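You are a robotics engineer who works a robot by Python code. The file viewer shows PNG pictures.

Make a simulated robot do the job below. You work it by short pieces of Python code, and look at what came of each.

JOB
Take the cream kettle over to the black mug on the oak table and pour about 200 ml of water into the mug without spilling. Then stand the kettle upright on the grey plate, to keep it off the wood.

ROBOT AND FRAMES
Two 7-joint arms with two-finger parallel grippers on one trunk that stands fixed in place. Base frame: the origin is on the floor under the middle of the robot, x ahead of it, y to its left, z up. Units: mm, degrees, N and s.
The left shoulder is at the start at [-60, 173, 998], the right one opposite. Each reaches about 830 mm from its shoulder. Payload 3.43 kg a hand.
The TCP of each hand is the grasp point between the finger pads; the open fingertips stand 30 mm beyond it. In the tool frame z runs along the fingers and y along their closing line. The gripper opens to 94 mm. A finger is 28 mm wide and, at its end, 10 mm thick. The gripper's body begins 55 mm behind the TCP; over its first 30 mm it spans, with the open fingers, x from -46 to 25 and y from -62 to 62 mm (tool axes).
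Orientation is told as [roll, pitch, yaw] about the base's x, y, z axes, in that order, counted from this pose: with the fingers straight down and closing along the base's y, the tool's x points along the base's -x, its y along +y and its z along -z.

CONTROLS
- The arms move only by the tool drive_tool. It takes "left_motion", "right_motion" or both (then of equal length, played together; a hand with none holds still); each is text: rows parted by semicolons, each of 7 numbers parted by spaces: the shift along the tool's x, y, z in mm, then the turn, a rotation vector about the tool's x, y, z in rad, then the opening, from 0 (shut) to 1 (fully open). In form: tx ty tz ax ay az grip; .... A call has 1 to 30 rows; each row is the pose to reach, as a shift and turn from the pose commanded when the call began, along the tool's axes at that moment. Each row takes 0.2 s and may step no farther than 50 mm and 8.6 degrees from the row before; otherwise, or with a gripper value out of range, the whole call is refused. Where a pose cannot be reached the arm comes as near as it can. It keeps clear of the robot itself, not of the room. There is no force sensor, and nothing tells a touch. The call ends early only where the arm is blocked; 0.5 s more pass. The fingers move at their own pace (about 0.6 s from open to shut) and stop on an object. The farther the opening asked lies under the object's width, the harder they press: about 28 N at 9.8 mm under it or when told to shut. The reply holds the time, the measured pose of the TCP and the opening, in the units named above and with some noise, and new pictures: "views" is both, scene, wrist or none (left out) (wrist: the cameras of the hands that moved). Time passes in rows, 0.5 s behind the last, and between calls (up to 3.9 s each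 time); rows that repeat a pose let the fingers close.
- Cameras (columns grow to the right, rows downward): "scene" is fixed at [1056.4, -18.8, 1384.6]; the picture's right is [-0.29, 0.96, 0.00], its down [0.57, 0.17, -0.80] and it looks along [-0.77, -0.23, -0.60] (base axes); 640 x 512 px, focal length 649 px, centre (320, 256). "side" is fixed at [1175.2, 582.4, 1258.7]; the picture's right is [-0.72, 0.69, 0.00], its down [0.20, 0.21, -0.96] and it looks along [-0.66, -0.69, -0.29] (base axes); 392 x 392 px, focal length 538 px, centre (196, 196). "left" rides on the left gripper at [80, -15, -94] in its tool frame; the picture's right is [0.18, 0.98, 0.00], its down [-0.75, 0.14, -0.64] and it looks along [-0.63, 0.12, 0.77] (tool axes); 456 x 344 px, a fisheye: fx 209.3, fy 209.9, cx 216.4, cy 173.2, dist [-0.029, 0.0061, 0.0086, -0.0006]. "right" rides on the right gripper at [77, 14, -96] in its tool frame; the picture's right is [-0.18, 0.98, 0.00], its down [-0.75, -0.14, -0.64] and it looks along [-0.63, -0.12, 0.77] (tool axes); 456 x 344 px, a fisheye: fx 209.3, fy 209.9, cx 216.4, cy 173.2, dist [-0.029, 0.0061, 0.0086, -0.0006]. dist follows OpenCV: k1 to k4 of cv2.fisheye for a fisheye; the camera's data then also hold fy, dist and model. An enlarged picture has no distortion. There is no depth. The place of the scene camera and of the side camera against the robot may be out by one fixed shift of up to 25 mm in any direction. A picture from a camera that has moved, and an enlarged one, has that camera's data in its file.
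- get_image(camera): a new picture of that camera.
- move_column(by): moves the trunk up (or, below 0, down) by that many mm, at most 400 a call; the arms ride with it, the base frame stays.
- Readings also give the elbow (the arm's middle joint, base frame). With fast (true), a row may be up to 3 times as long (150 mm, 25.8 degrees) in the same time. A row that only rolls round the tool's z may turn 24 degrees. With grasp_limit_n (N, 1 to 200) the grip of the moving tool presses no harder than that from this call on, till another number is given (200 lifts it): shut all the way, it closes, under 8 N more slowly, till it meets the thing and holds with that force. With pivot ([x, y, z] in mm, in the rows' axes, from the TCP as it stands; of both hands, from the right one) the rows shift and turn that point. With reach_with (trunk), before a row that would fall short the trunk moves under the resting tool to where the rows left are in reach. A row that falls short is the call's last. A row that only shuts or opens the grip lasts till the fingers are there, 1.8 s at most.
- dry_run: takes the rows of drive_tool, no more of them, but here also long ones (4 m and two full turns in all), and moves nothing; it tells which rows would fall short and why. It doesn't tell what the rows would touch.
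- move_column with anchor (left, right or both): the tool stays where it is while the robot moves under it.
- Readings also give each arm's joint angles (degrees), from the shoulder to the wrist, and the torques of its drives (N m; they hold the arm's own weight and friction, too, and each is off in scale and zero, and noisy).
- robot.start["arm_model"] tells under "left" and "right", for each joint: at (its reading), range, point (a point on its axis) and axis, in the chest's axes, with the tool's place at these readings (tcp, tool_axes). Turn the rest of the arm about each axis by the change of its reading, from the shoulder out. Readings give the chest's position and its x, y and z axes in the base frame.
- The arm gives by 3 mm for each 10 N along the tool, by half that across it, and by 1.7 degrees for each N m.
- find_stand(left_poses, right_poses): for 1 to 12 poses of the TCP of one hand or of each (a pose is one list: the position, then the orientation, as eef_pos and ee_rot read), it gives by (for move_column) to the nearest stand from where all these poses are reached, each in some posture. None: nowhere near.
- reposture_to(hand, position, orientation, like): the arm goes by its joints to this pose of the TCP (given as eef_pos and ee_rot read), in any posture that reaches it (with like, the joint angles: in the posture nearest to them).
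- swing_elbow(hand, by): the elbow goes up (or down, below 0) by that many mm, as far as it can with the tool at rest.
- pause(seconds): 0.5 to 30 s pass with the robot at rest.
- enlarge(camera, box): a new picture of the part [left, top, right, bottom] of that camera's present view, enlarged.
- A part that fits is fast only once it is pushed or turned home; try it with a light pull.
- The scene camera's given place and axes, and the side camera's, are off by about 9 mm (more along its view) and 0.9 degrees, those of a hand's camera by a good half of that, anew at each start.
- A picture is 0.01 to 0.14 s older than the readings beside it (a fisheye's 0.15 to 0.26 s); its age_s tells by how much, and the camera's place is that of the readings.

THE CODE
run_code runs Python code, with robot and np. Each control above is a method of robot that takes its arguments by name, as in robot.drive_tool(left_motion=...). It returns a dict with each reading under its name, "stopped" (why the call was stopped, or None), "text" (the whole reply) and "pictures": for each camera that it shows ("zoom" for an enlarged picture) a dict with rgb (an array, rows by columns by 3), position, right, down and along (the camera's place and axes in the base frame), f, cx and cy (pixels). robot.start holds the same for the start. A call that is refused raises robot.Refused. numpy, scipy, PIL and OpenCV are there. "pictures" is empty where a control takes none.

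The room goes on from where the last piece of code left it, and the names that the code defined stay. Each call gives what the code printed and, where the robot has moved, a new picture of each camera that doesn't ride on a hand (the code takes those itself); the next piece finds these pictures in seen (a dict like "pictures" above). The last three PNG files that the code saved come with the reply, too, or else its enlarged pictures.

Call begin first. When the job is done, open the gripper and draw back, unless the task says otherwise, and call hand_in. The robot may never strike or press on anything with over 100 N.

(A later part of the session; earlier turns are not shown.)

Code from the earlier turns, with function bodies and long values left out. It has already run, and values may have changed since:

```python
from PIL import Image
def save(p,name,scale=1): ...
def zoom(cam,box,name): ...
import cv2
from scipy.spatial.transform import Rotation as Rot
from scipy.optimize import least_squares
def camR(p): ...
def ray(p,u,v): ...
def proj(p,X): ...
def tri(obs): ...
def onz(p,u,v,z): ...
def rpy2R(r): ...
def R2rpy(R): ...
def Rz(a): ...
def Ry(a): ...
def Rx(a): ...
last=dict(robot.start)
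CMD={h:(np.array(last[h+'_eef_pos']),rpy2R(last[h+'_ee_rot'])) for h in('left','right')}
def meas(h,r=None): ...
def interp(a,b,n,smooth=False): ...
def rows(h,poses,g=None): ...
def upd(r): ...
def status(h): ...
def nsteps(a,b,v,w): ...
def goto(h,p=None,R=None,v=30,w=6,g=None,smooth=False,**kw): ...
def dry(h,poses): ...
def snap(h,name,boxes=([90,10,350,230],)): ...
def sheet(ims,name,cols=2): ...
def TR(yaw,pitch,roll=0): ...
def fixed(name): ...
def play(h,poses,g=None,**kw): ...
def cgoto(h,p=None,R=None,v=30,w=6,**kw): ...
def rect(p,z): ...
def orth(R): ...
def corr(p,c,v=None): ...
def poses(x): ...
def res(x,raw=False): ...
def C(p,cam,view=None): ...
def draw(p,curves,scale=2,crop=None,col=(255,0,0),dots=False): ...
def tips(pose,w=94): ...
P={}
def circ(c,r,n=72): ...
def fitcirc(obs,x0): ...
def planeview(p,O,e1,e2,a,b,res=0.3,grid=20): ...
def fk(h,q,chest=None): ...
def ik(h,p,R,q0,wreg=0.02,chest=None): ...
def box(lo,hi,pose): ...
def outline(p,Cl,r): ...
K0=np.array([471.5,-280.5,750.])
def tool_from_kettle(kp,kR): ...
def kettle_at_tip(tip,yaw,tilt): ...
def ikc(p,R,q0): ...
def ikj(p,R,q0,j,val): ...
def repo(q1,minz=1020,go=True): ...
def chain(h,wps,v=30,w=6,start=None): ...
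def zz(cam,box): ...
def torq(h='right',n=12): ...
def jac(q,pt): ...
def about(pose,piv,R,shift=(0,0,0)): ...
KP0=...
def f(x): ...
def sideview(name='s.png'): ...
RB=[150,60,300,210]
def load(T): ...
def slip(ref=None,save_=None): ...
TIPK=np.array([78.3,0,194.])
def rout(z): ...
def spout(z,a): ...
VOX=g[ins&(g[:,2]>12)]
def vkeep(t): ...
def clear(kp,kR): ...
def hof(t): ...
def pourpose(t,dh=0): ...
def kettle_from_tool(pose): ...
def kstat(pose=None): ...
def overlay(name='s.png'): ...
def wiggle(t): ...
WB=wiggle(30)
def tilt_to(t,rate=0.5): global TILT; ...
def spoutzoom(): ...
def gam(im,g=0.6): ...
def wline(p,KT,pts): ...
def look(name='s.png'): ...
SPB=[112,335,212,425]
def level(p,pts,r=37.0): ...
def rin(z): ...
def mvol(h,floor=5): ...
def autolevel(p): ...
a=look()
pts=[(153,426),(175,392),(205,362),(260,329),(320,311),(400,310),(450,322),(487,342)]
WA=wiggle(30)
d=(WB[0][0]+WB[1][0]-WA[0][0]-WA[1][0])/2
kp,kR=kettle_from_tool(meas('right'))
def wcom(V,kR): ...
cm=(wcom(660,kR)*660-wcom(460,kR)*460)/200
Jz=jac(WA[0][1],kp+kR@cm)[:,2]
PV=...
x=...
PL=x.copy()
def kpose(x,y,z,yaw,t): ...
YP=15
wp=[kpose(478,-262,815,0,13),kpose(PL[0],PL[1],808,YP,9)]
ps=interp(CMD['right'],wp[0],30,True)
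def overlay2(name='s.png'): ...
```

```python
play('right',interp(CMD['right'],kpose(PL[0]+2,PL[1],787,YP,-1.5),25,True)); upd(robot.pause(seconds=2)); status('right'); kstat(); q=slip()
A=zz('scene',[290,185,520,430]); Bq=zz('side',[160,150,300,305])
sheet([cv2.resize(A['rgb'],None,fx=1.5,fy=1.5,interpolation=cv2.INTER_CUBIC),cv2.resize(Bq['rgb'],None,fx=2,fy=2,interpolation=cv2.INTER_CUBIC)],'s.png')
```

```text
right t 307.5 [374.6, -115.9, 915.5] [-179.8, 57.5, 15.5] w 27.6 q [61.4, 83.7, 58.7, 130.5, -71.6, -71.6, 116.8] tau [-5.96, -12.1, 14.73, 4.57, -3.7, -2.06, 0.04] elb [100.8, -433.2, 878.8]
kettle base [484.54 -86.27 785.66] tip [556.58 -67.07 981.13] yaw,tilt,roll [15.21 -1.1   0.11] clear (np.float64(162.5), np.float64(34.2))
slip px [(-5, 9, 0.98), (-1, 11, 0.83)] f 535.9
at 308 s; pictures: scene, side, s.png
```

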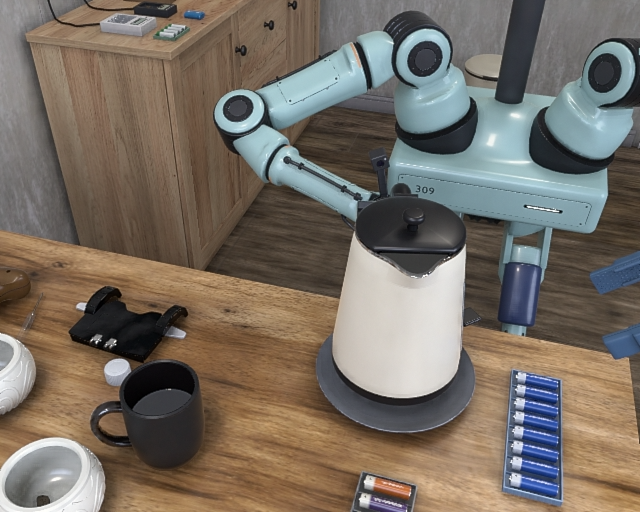

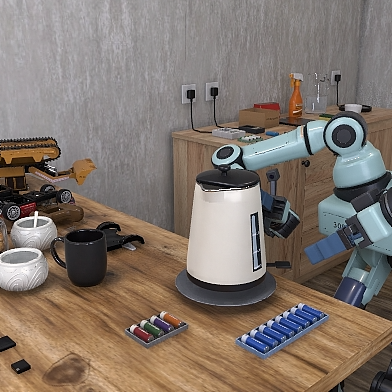

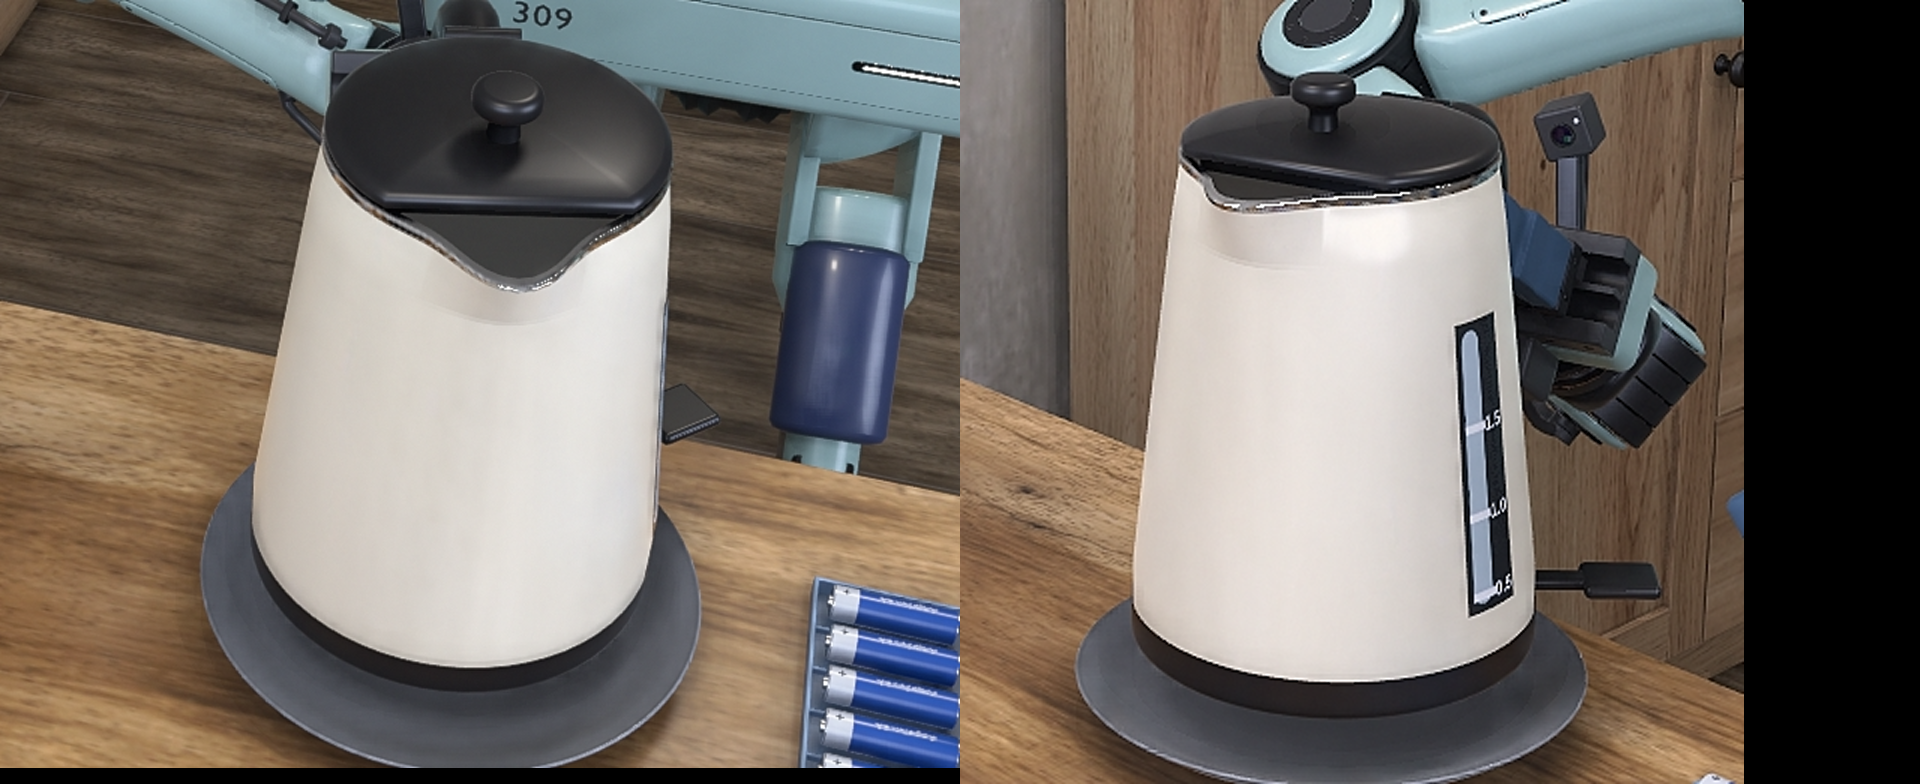

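```python
ring=fitcirc([(P['sc_k'],[(200,432),(270,455),(340,444),(400,398)]),(P['si_k'],[(110,325),(160,332),(210,326)])],[471,-280,762,78])
RC=ring[:3]-K0; RR=ring[3]; print(RC,RR)
KP0.update({'g5':np.array([18.37,74.19,41.93]),'g10':np.array([18.09,71.3,71.83]),'g15':np.array([17.07,67.59,105.68])})
ob=[(A,'knob',509/1.5,88/1.5),(A,'spout',521/1.5,288/1.5),(Bq,'knob',182,40.5),(Bq,'spout',133,104.5),(Bq,'g5',263.5,297.5),(Bq,'g10',260.5,258.5),(Bq,'g15',258,213.5),(Bq,'paddle',330,287)]
rp=[(A,u/1.5,v/1.5) for u,v in[(330,632),(465,667),(570,648),(256,555)]]+[(Bq,u/2,v/2) for u,v in[(250,664),(380,682),(490,668)]]
def f(x):
    R=Rot.from_euler('ZYX',x[3:],degrees=True).as_matrix(); r=[proj(p,x[:3]+R@KP0[k])[0]-[u,v] for p,k,u,v in ob]
    for p,u,v in rp:
        o,d=ray(p,u,v); o=R.T@(o-x[:3]); d=R.T@d; X=o+d*(RC[2]-o[2])/d[2]; r.append([(np.hypot(*(X-RC)[:2])-RR)])
    return np.concatenate(r)
s=least_squares(f,[484,-86,783,15,0,0],loss='soft_l1'); print(s.x,s.fun)
KM=(s.x[:3],Rot.from_euler('ZYX',s.x[3:],degrees=True).as_matrix())
```

```text
[ 469.75 -277.39  766.87   75.92] [ 0.1  0.7 -0.1 -0.3 -0.8  0.2  0.3]
[-1.75  3.11 16.87] 75.91682501193182
[482.91 -87.1  782.04  15.83  -0.28   0.23] [-0.77  0.9   0.07  0.95 -0.32 -0.18  2.13 -1.91 -1.   -0.78 -0.15 -0.34 -0.26 -0.09 -1.19  1.24  4.81  1.03 -0.3   7.    2.88 -0.48 -1.66]
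at 308 s; pictures: none, as the robot has not moved
```

```python
c0=CMD['right']; c1=(c0[0]+[0.5,1.5,-12],c0[1])
play('right',interp(c0,c1,12,True)); print(last['right_eef_pos'],last['right_joint torques'])
for i in range(12):
    goto('right',CMD['right'][0]+[0,0,-1.5],v=0.5)
    t=last['right_joint torques']; print(round(782-12-1.5*(i+1),1),last['right_eef_pos'],last['right_ee_rot'],t)
    if abs(t[4])<1.6: break
q=slip()
A=zz('scene',[290,195,520,440]); Bq=zz('side',[160,155,300,310]); Cq=zz('left',[140,30,300,170])
sheet([A,Bq,Cq],'s.png',3)
```

```text
[374.6, -112.4, 903.3] [-5.9, -11.0, 14.45, 4.98, -3.59, -2.05, 0.04]
768.5 [375.7, -113.4, 904.0] [-179.9, 57.5, 15.4] [-5.99, -12.12, 14.8, 4.9, -3.68, -2.04, 0.16]
767.0 [375.3, -112.4, 901.7] [-180.0, 57.5, 15.4] [-6.31, -11.22, 14.92, 5.29, -3.63, -2.15, 0.03]
765.5 [375.4, -113.6, 898.7] [-180.0, 57.5, 15.4] [-5.21, -12.38, 14.77, 5.02, -3.53, -2.05, 0.06]
764.0 [375.9, -114.5, 897.5] [-179.9, 57.5, 15.4] [-5.72, -11.52, 14.52, 5.35, -3.69, -2.07, 0.09]
762.5 [375.5, -112.5, 896.2] [-179.9, 57.5, 15.4] [-6.15, -11.41, 14.35, 5.18, -3.65, -2.1, 0.07]
761.0 [375.7, -112.3, 893.9] [-179.9, 57.5, 15.5] [-6.16, -11.15, 14.47, 5.01, -3.7, -2.24, 0.04]
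759.5 [374.1, -112.3, 894.6] [180.0, 56.9, 15.1] [-6.3, -10.6, 12.61, 4.6, -3.19, -1.7, 0.24]
758.0 [374.3, -112.3, 894.3] [-180.0, 56.9, 15.2] [-5.01, -10.57, 12.02, 4.15, -2.67, -1.52, 0.1]
756.5 [376.7, -113.7, 891.4] [-179.9, 56.7, 15.1] [-4.85, -10.32, 11.49, 3.17, -2.15, -1.29, 0.04]
755.0 [376.0, -111.9, 891.6] [179.6, 56.2, 14.6] [-5.32, -9.03, 9.13, 3.94, -1.77, -0.73, 0.17]
753.5 [375.3, -112.8, 891.1] [179.6, 55.8, 14.5] [-4.6, -8.36, 7.55, 2.7, -1.16, -0.12, 0.31]
slip px [(-5, 9, 0.98), (0, 11, 0.82)] f 535.9
at 320 s; pictures: scene, side, s.png
```

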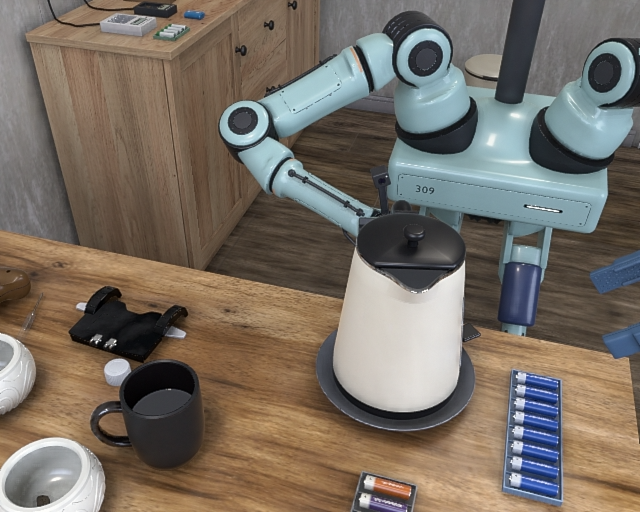

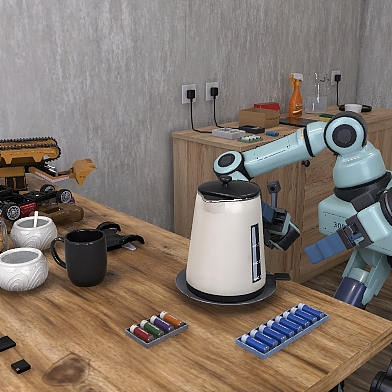

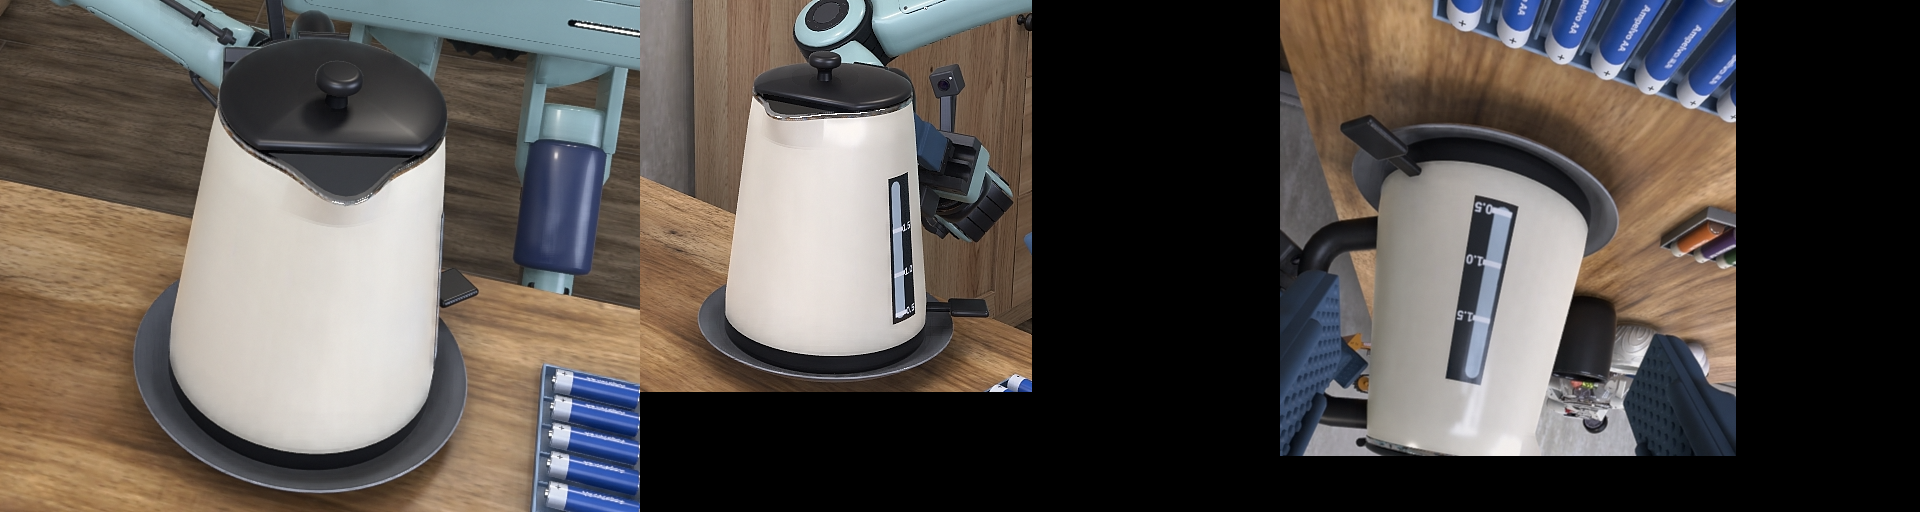

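```python
c0=CMD['right']; Ry_=lambda a: Rz(YP)@Ry(a)@Rz(-YP)
play('right',[about(c0,[PL[0],PL[1],757],Ry_(a),[0,0,-0.3*a]) for a in np.linspace(0.15,1.5,10)]); status('right'); kstat()
c0=CMD['right']
play('right',[c0]*12,[0.1,0.16,0.2,0.24,0.28,0.3,0.32,0.35,0.4,0.45,0.52,0.6]); upd(robot.pause(seconds=1.5)); status('right')
A=zz('scene',[290,195,520,440]); Bq=zz('side',[160,155,300,310]); Cq=zz('right',RB)
sheet([A,Bq,Cq],'s.png',3)
```

```text
right t 322.4 [378.0, -110.8, 891.9] [-179.8, 56.8, 15.0] w 27.6 q [60.2, 86.7, 56.1, 126.4, -75.6, -72.5, 118.5] tau [-4.7, -9.52, 8.59, 3.17, -0.83, 0.04, 0.1] elb [102.9, -425.7, 864.1]
kettle base [489.72 -81.72 763.46] tip [559.62 -63.77 959.82] yaw,tilt,roll [14.71 -1.8   0.11] clear (np.float64(163.0), np.float64(11.1))
right t 327.6 [377.5, -111.8, 889.4] [-179.9, 58.6, 15.5] w 57.2 q [60.7, 86.0, 56.1, 127.2, -73.9, -71.6, 118.3] tau [-3.16, -9.45, 7.75, 2.37, -0.62, -0.49, 0.14] elb [103.8, -425.1, 866.1]
at 328 s; pictures: scene, side, s.png
```

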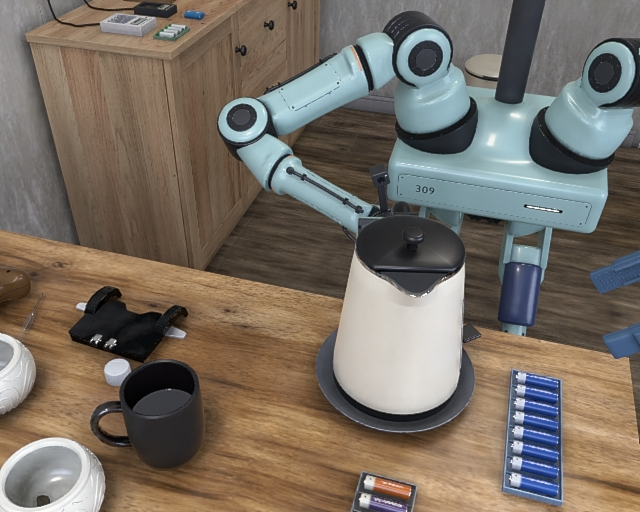

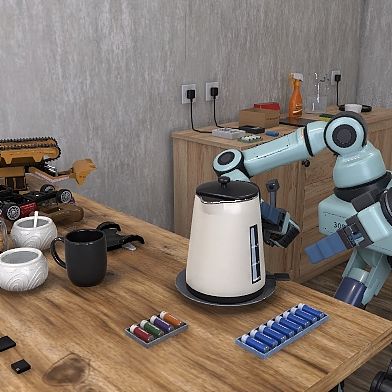

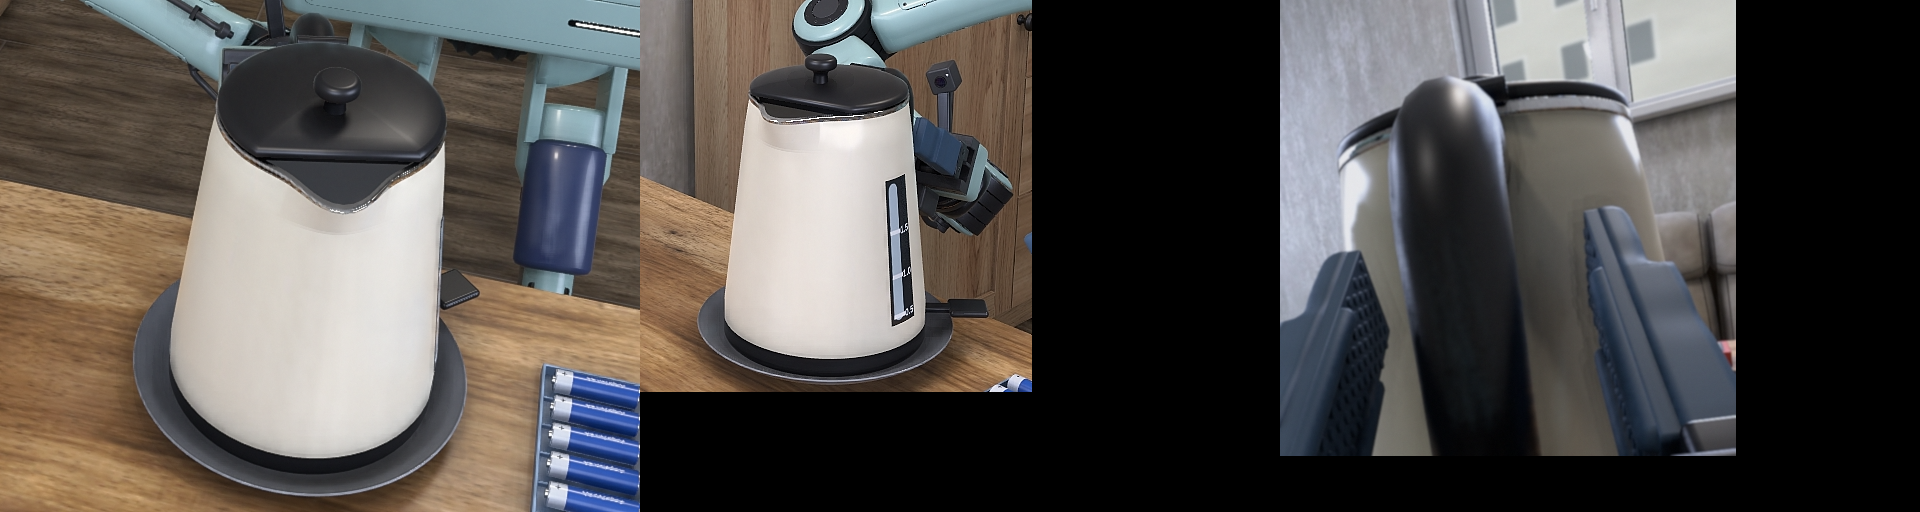

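```python
c0=CMD['right']; fw=Rz(YP)[:,0]
play('right',[c0]*3,1.0)
wp=[(c0[0]-25*fw,c0[1]),(c0[0]-35*fw+[0,0,70],TR(YP,-110,180)),(c0[0]-25*fw+[0,0,170],TR(YP,-90,180)),(np.array([350,-260,1090.]),TR(YP,-65,180))]
t=dry('right',chain('right',wp,30,6)); print(t)
if 'short' not in t:
    play('right',chain('right',wp[:1],4,2)); status('right')
    play('right',chain('right',wp[1:],12,3)); status('right')
```

```text
right hand would fall short: row 4, 5, 6, 7, 8, 9, 10, 11, 12, 13 (row 4: joint 4 at its end (1 is at the shoulder); short by 5.0 mm and 1.0 degrees; another posture of the arm reaches the last pose; with reach_with the robot looks for a place from which the rows are in reach)
at 329 s; pictures: scene, side
```

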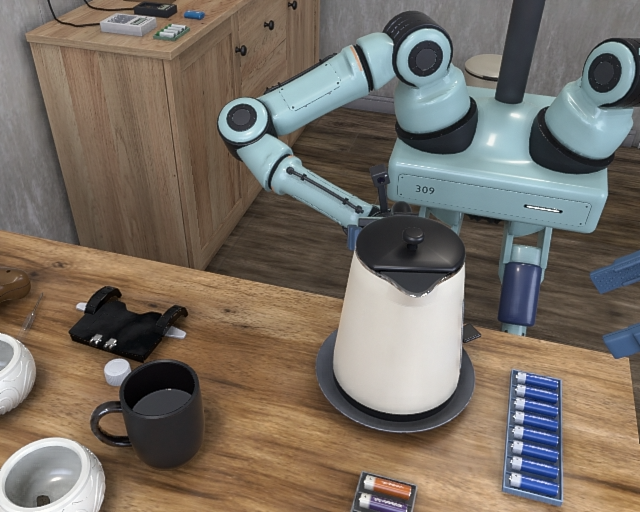

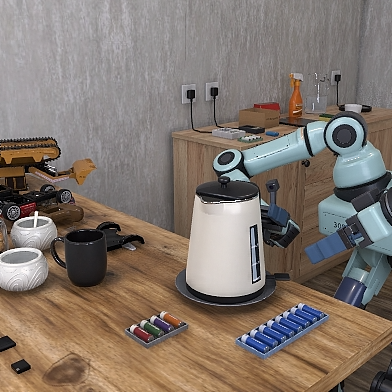

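```python
c0=CMD['right']; rt=-Rz(YP)[:,1]
wp=[(c0[0]-13*fw,c0[1]),(c0[0]-13*fw+[0,0,125],c0[1]),(c0[0]-13*fw+130*rt+[0,0,135],Rz(-8)@c0[1]),(np.array([400,-340,1070.]),TR(0,-100,180))]
t=dry('right',chain('right',wp,30,6)); print(t)
if 'short' not in t:
    play('right',chain('right',wp[:1],3,2)); status('right')
    play('right',chain('right',wp[1:2],8,3)); status('right')
    q=zz('side',[160,120,320,280]); save(q,'s.png',1.5)
```

```text
every row is in reach
right t 330.0 [366.4, -115.3, 890.8] [-179.8, 58.6, 15.5] w 93.8 q [62.2, 85.8, 55.1, 129.4, -74.8, -72.2, 117.7] tau [-2.49, -9.36, 7.63, 2.8, -0.75, -0.51, 0.05] elb [95.8, -431.7, 867.2]
right t 333.8 [366.8, -115.7, 1015.7] [-179.8, 58.6, 15.5] w 93.8 q [62.1, 73.8, 73.6, 141.4, -51.2, -70.7, 108.8] tau [-2.77, -9.76, 8.55, 1.01, -0.63, -0.28, 0.03] elb [107.9, -446.4, 941.4]
at 334 s; pictures: scene, side, s.png
```

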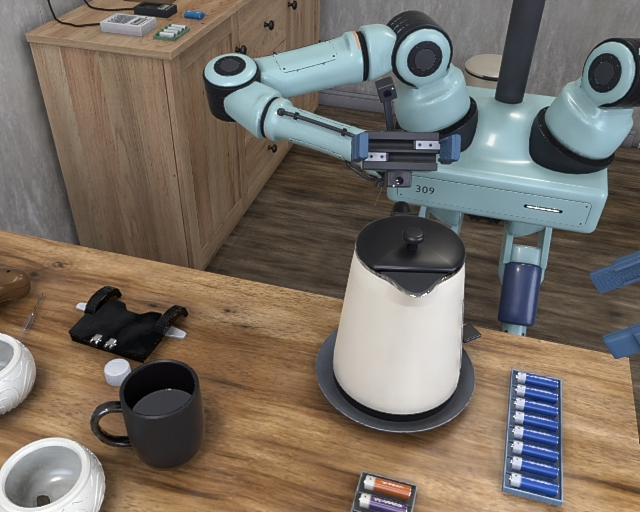

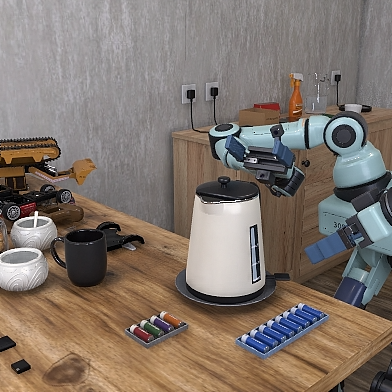

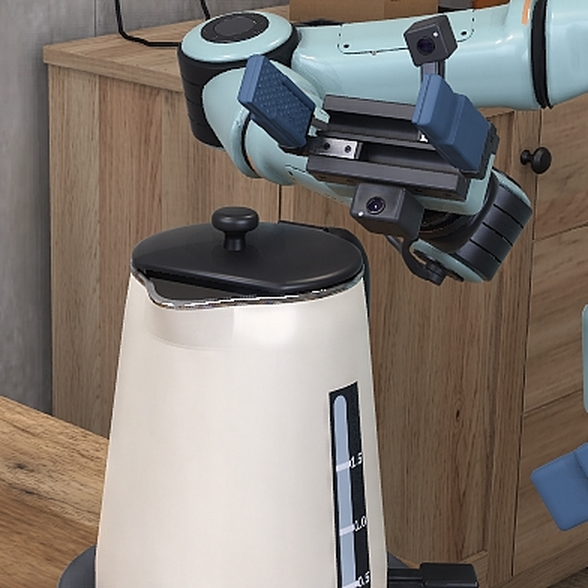

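```python
play('right',chain('right',wp[2:],12,3)); status('right')
PAD=zz('left',[150,30,250,120])
CMD['left']=meas('left'); cgoto('left',[380,200,1080],TR(-40,-25),v=20); status('left')
upd(robot.pause(seconds=3))
a=zz('scene',SPB); print('level',autolevel(a))
A=zz('scene',[290,195,520,440]); Bq=zz('side',[160,155,300,310]); Tb=zz('scene',[60,280,340,500])
kp=np.array([PL[0],PL[1],760.5]); kR=Rz(15.5); W=lambda X: np.atleast_2d(X)@kR.T+kp
an=np.linspace(-np.pi,np.pi,100); r=61+spout(194,an); rim=W(np.stack([r*np.cos(an),r*np.sin(an),np.full(100,194)],1))
cv=[rim,W(KP0['knob']),W(KP0['paddle']),circ(PL[:3],PL[3])]
sheet([draw(A,cv,1),draw(Bq,cv,1.3),PAD['rgb']],'s.png',3)
sheet([gam(a['rgb']),Tb['rgb']],'s2.png')
d=np.abs(seen['scene']['rgb'].astype(int)-robot.start['pictures']['scene']['rgb']).max(-1)
n=robot.get_image(camera='scene')['pictures']['scene']['rgb']; Image.fromarray(np.clip(np.abs(n.astype(int)-robot.start['pictures']['scene']['rgb'])*3,0,255).astype('u1')).save('d.png')
```

```text
right t 338.6 [400.0, -339.5, 1066.6] [178.8, 80.0, -0.9] w 93.8 q [102.2, 47.1, 101.4, 132.5, -21.3, -43.1, 130.4] tau [-0.91, -8.69, 8.65, -3.71, -0.38, -0.67, 0.09] elb [-58.9, -470.9, 1116.8]
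left t 341.9 [384.3, 200.7, 1080.6] [0.2, -25.4, -40.4] w 93.9 q [46.5, -0.1, 53.0, 92.5, -5.4, 60.2, -38.6] tau [-1.98, -7.77, 1.99, -8.53, 0.17, -0.39, 0.11] elb [18.2, 280.4, 1277.6]
level (np.float64(55.7), 199, 60)
at 345 s; pictures: scene, side, s.png, s2.png, d.png
```

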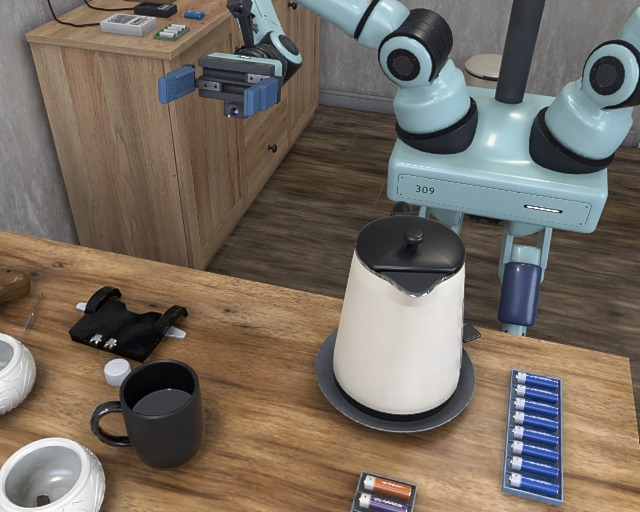

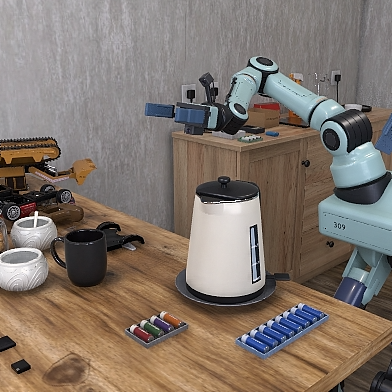

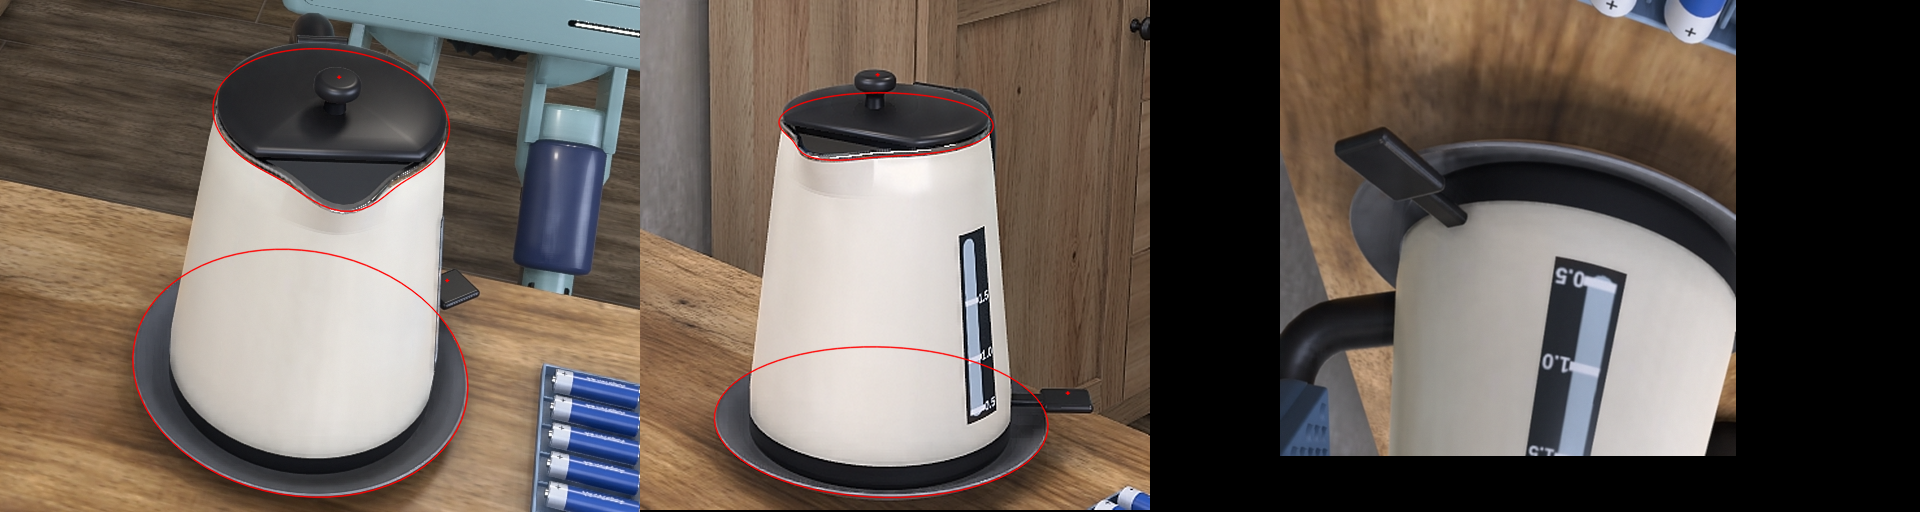

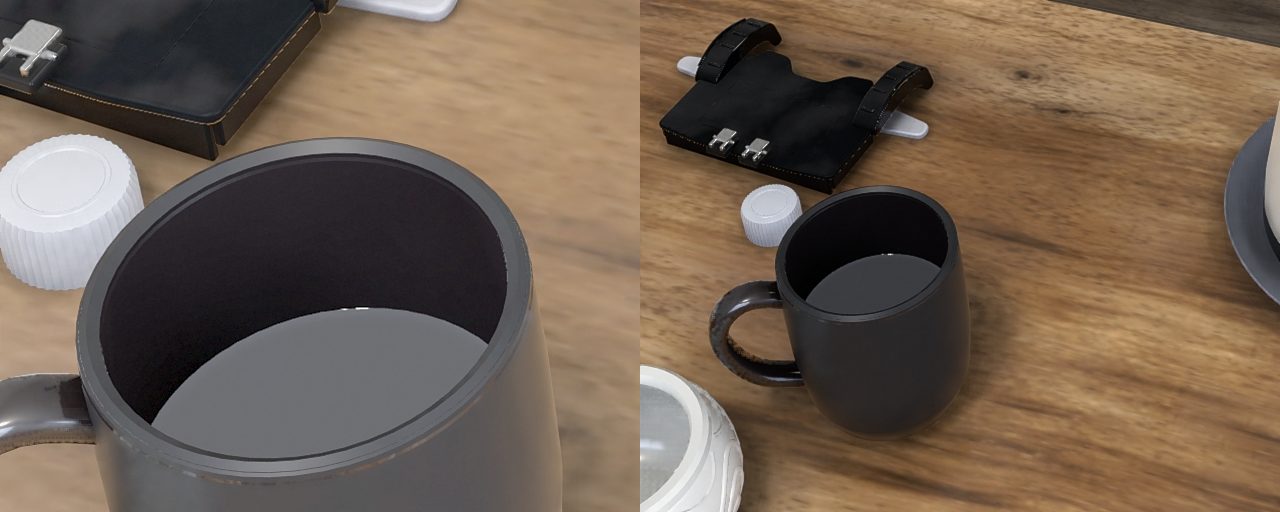

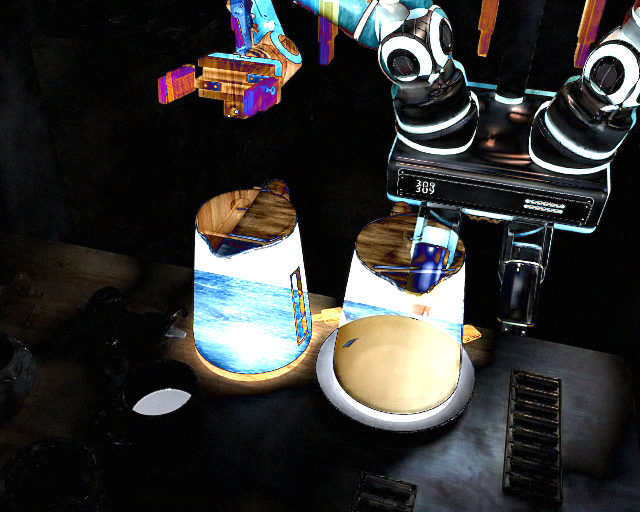

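Request:
hand_in()

```text
Handed in.
```

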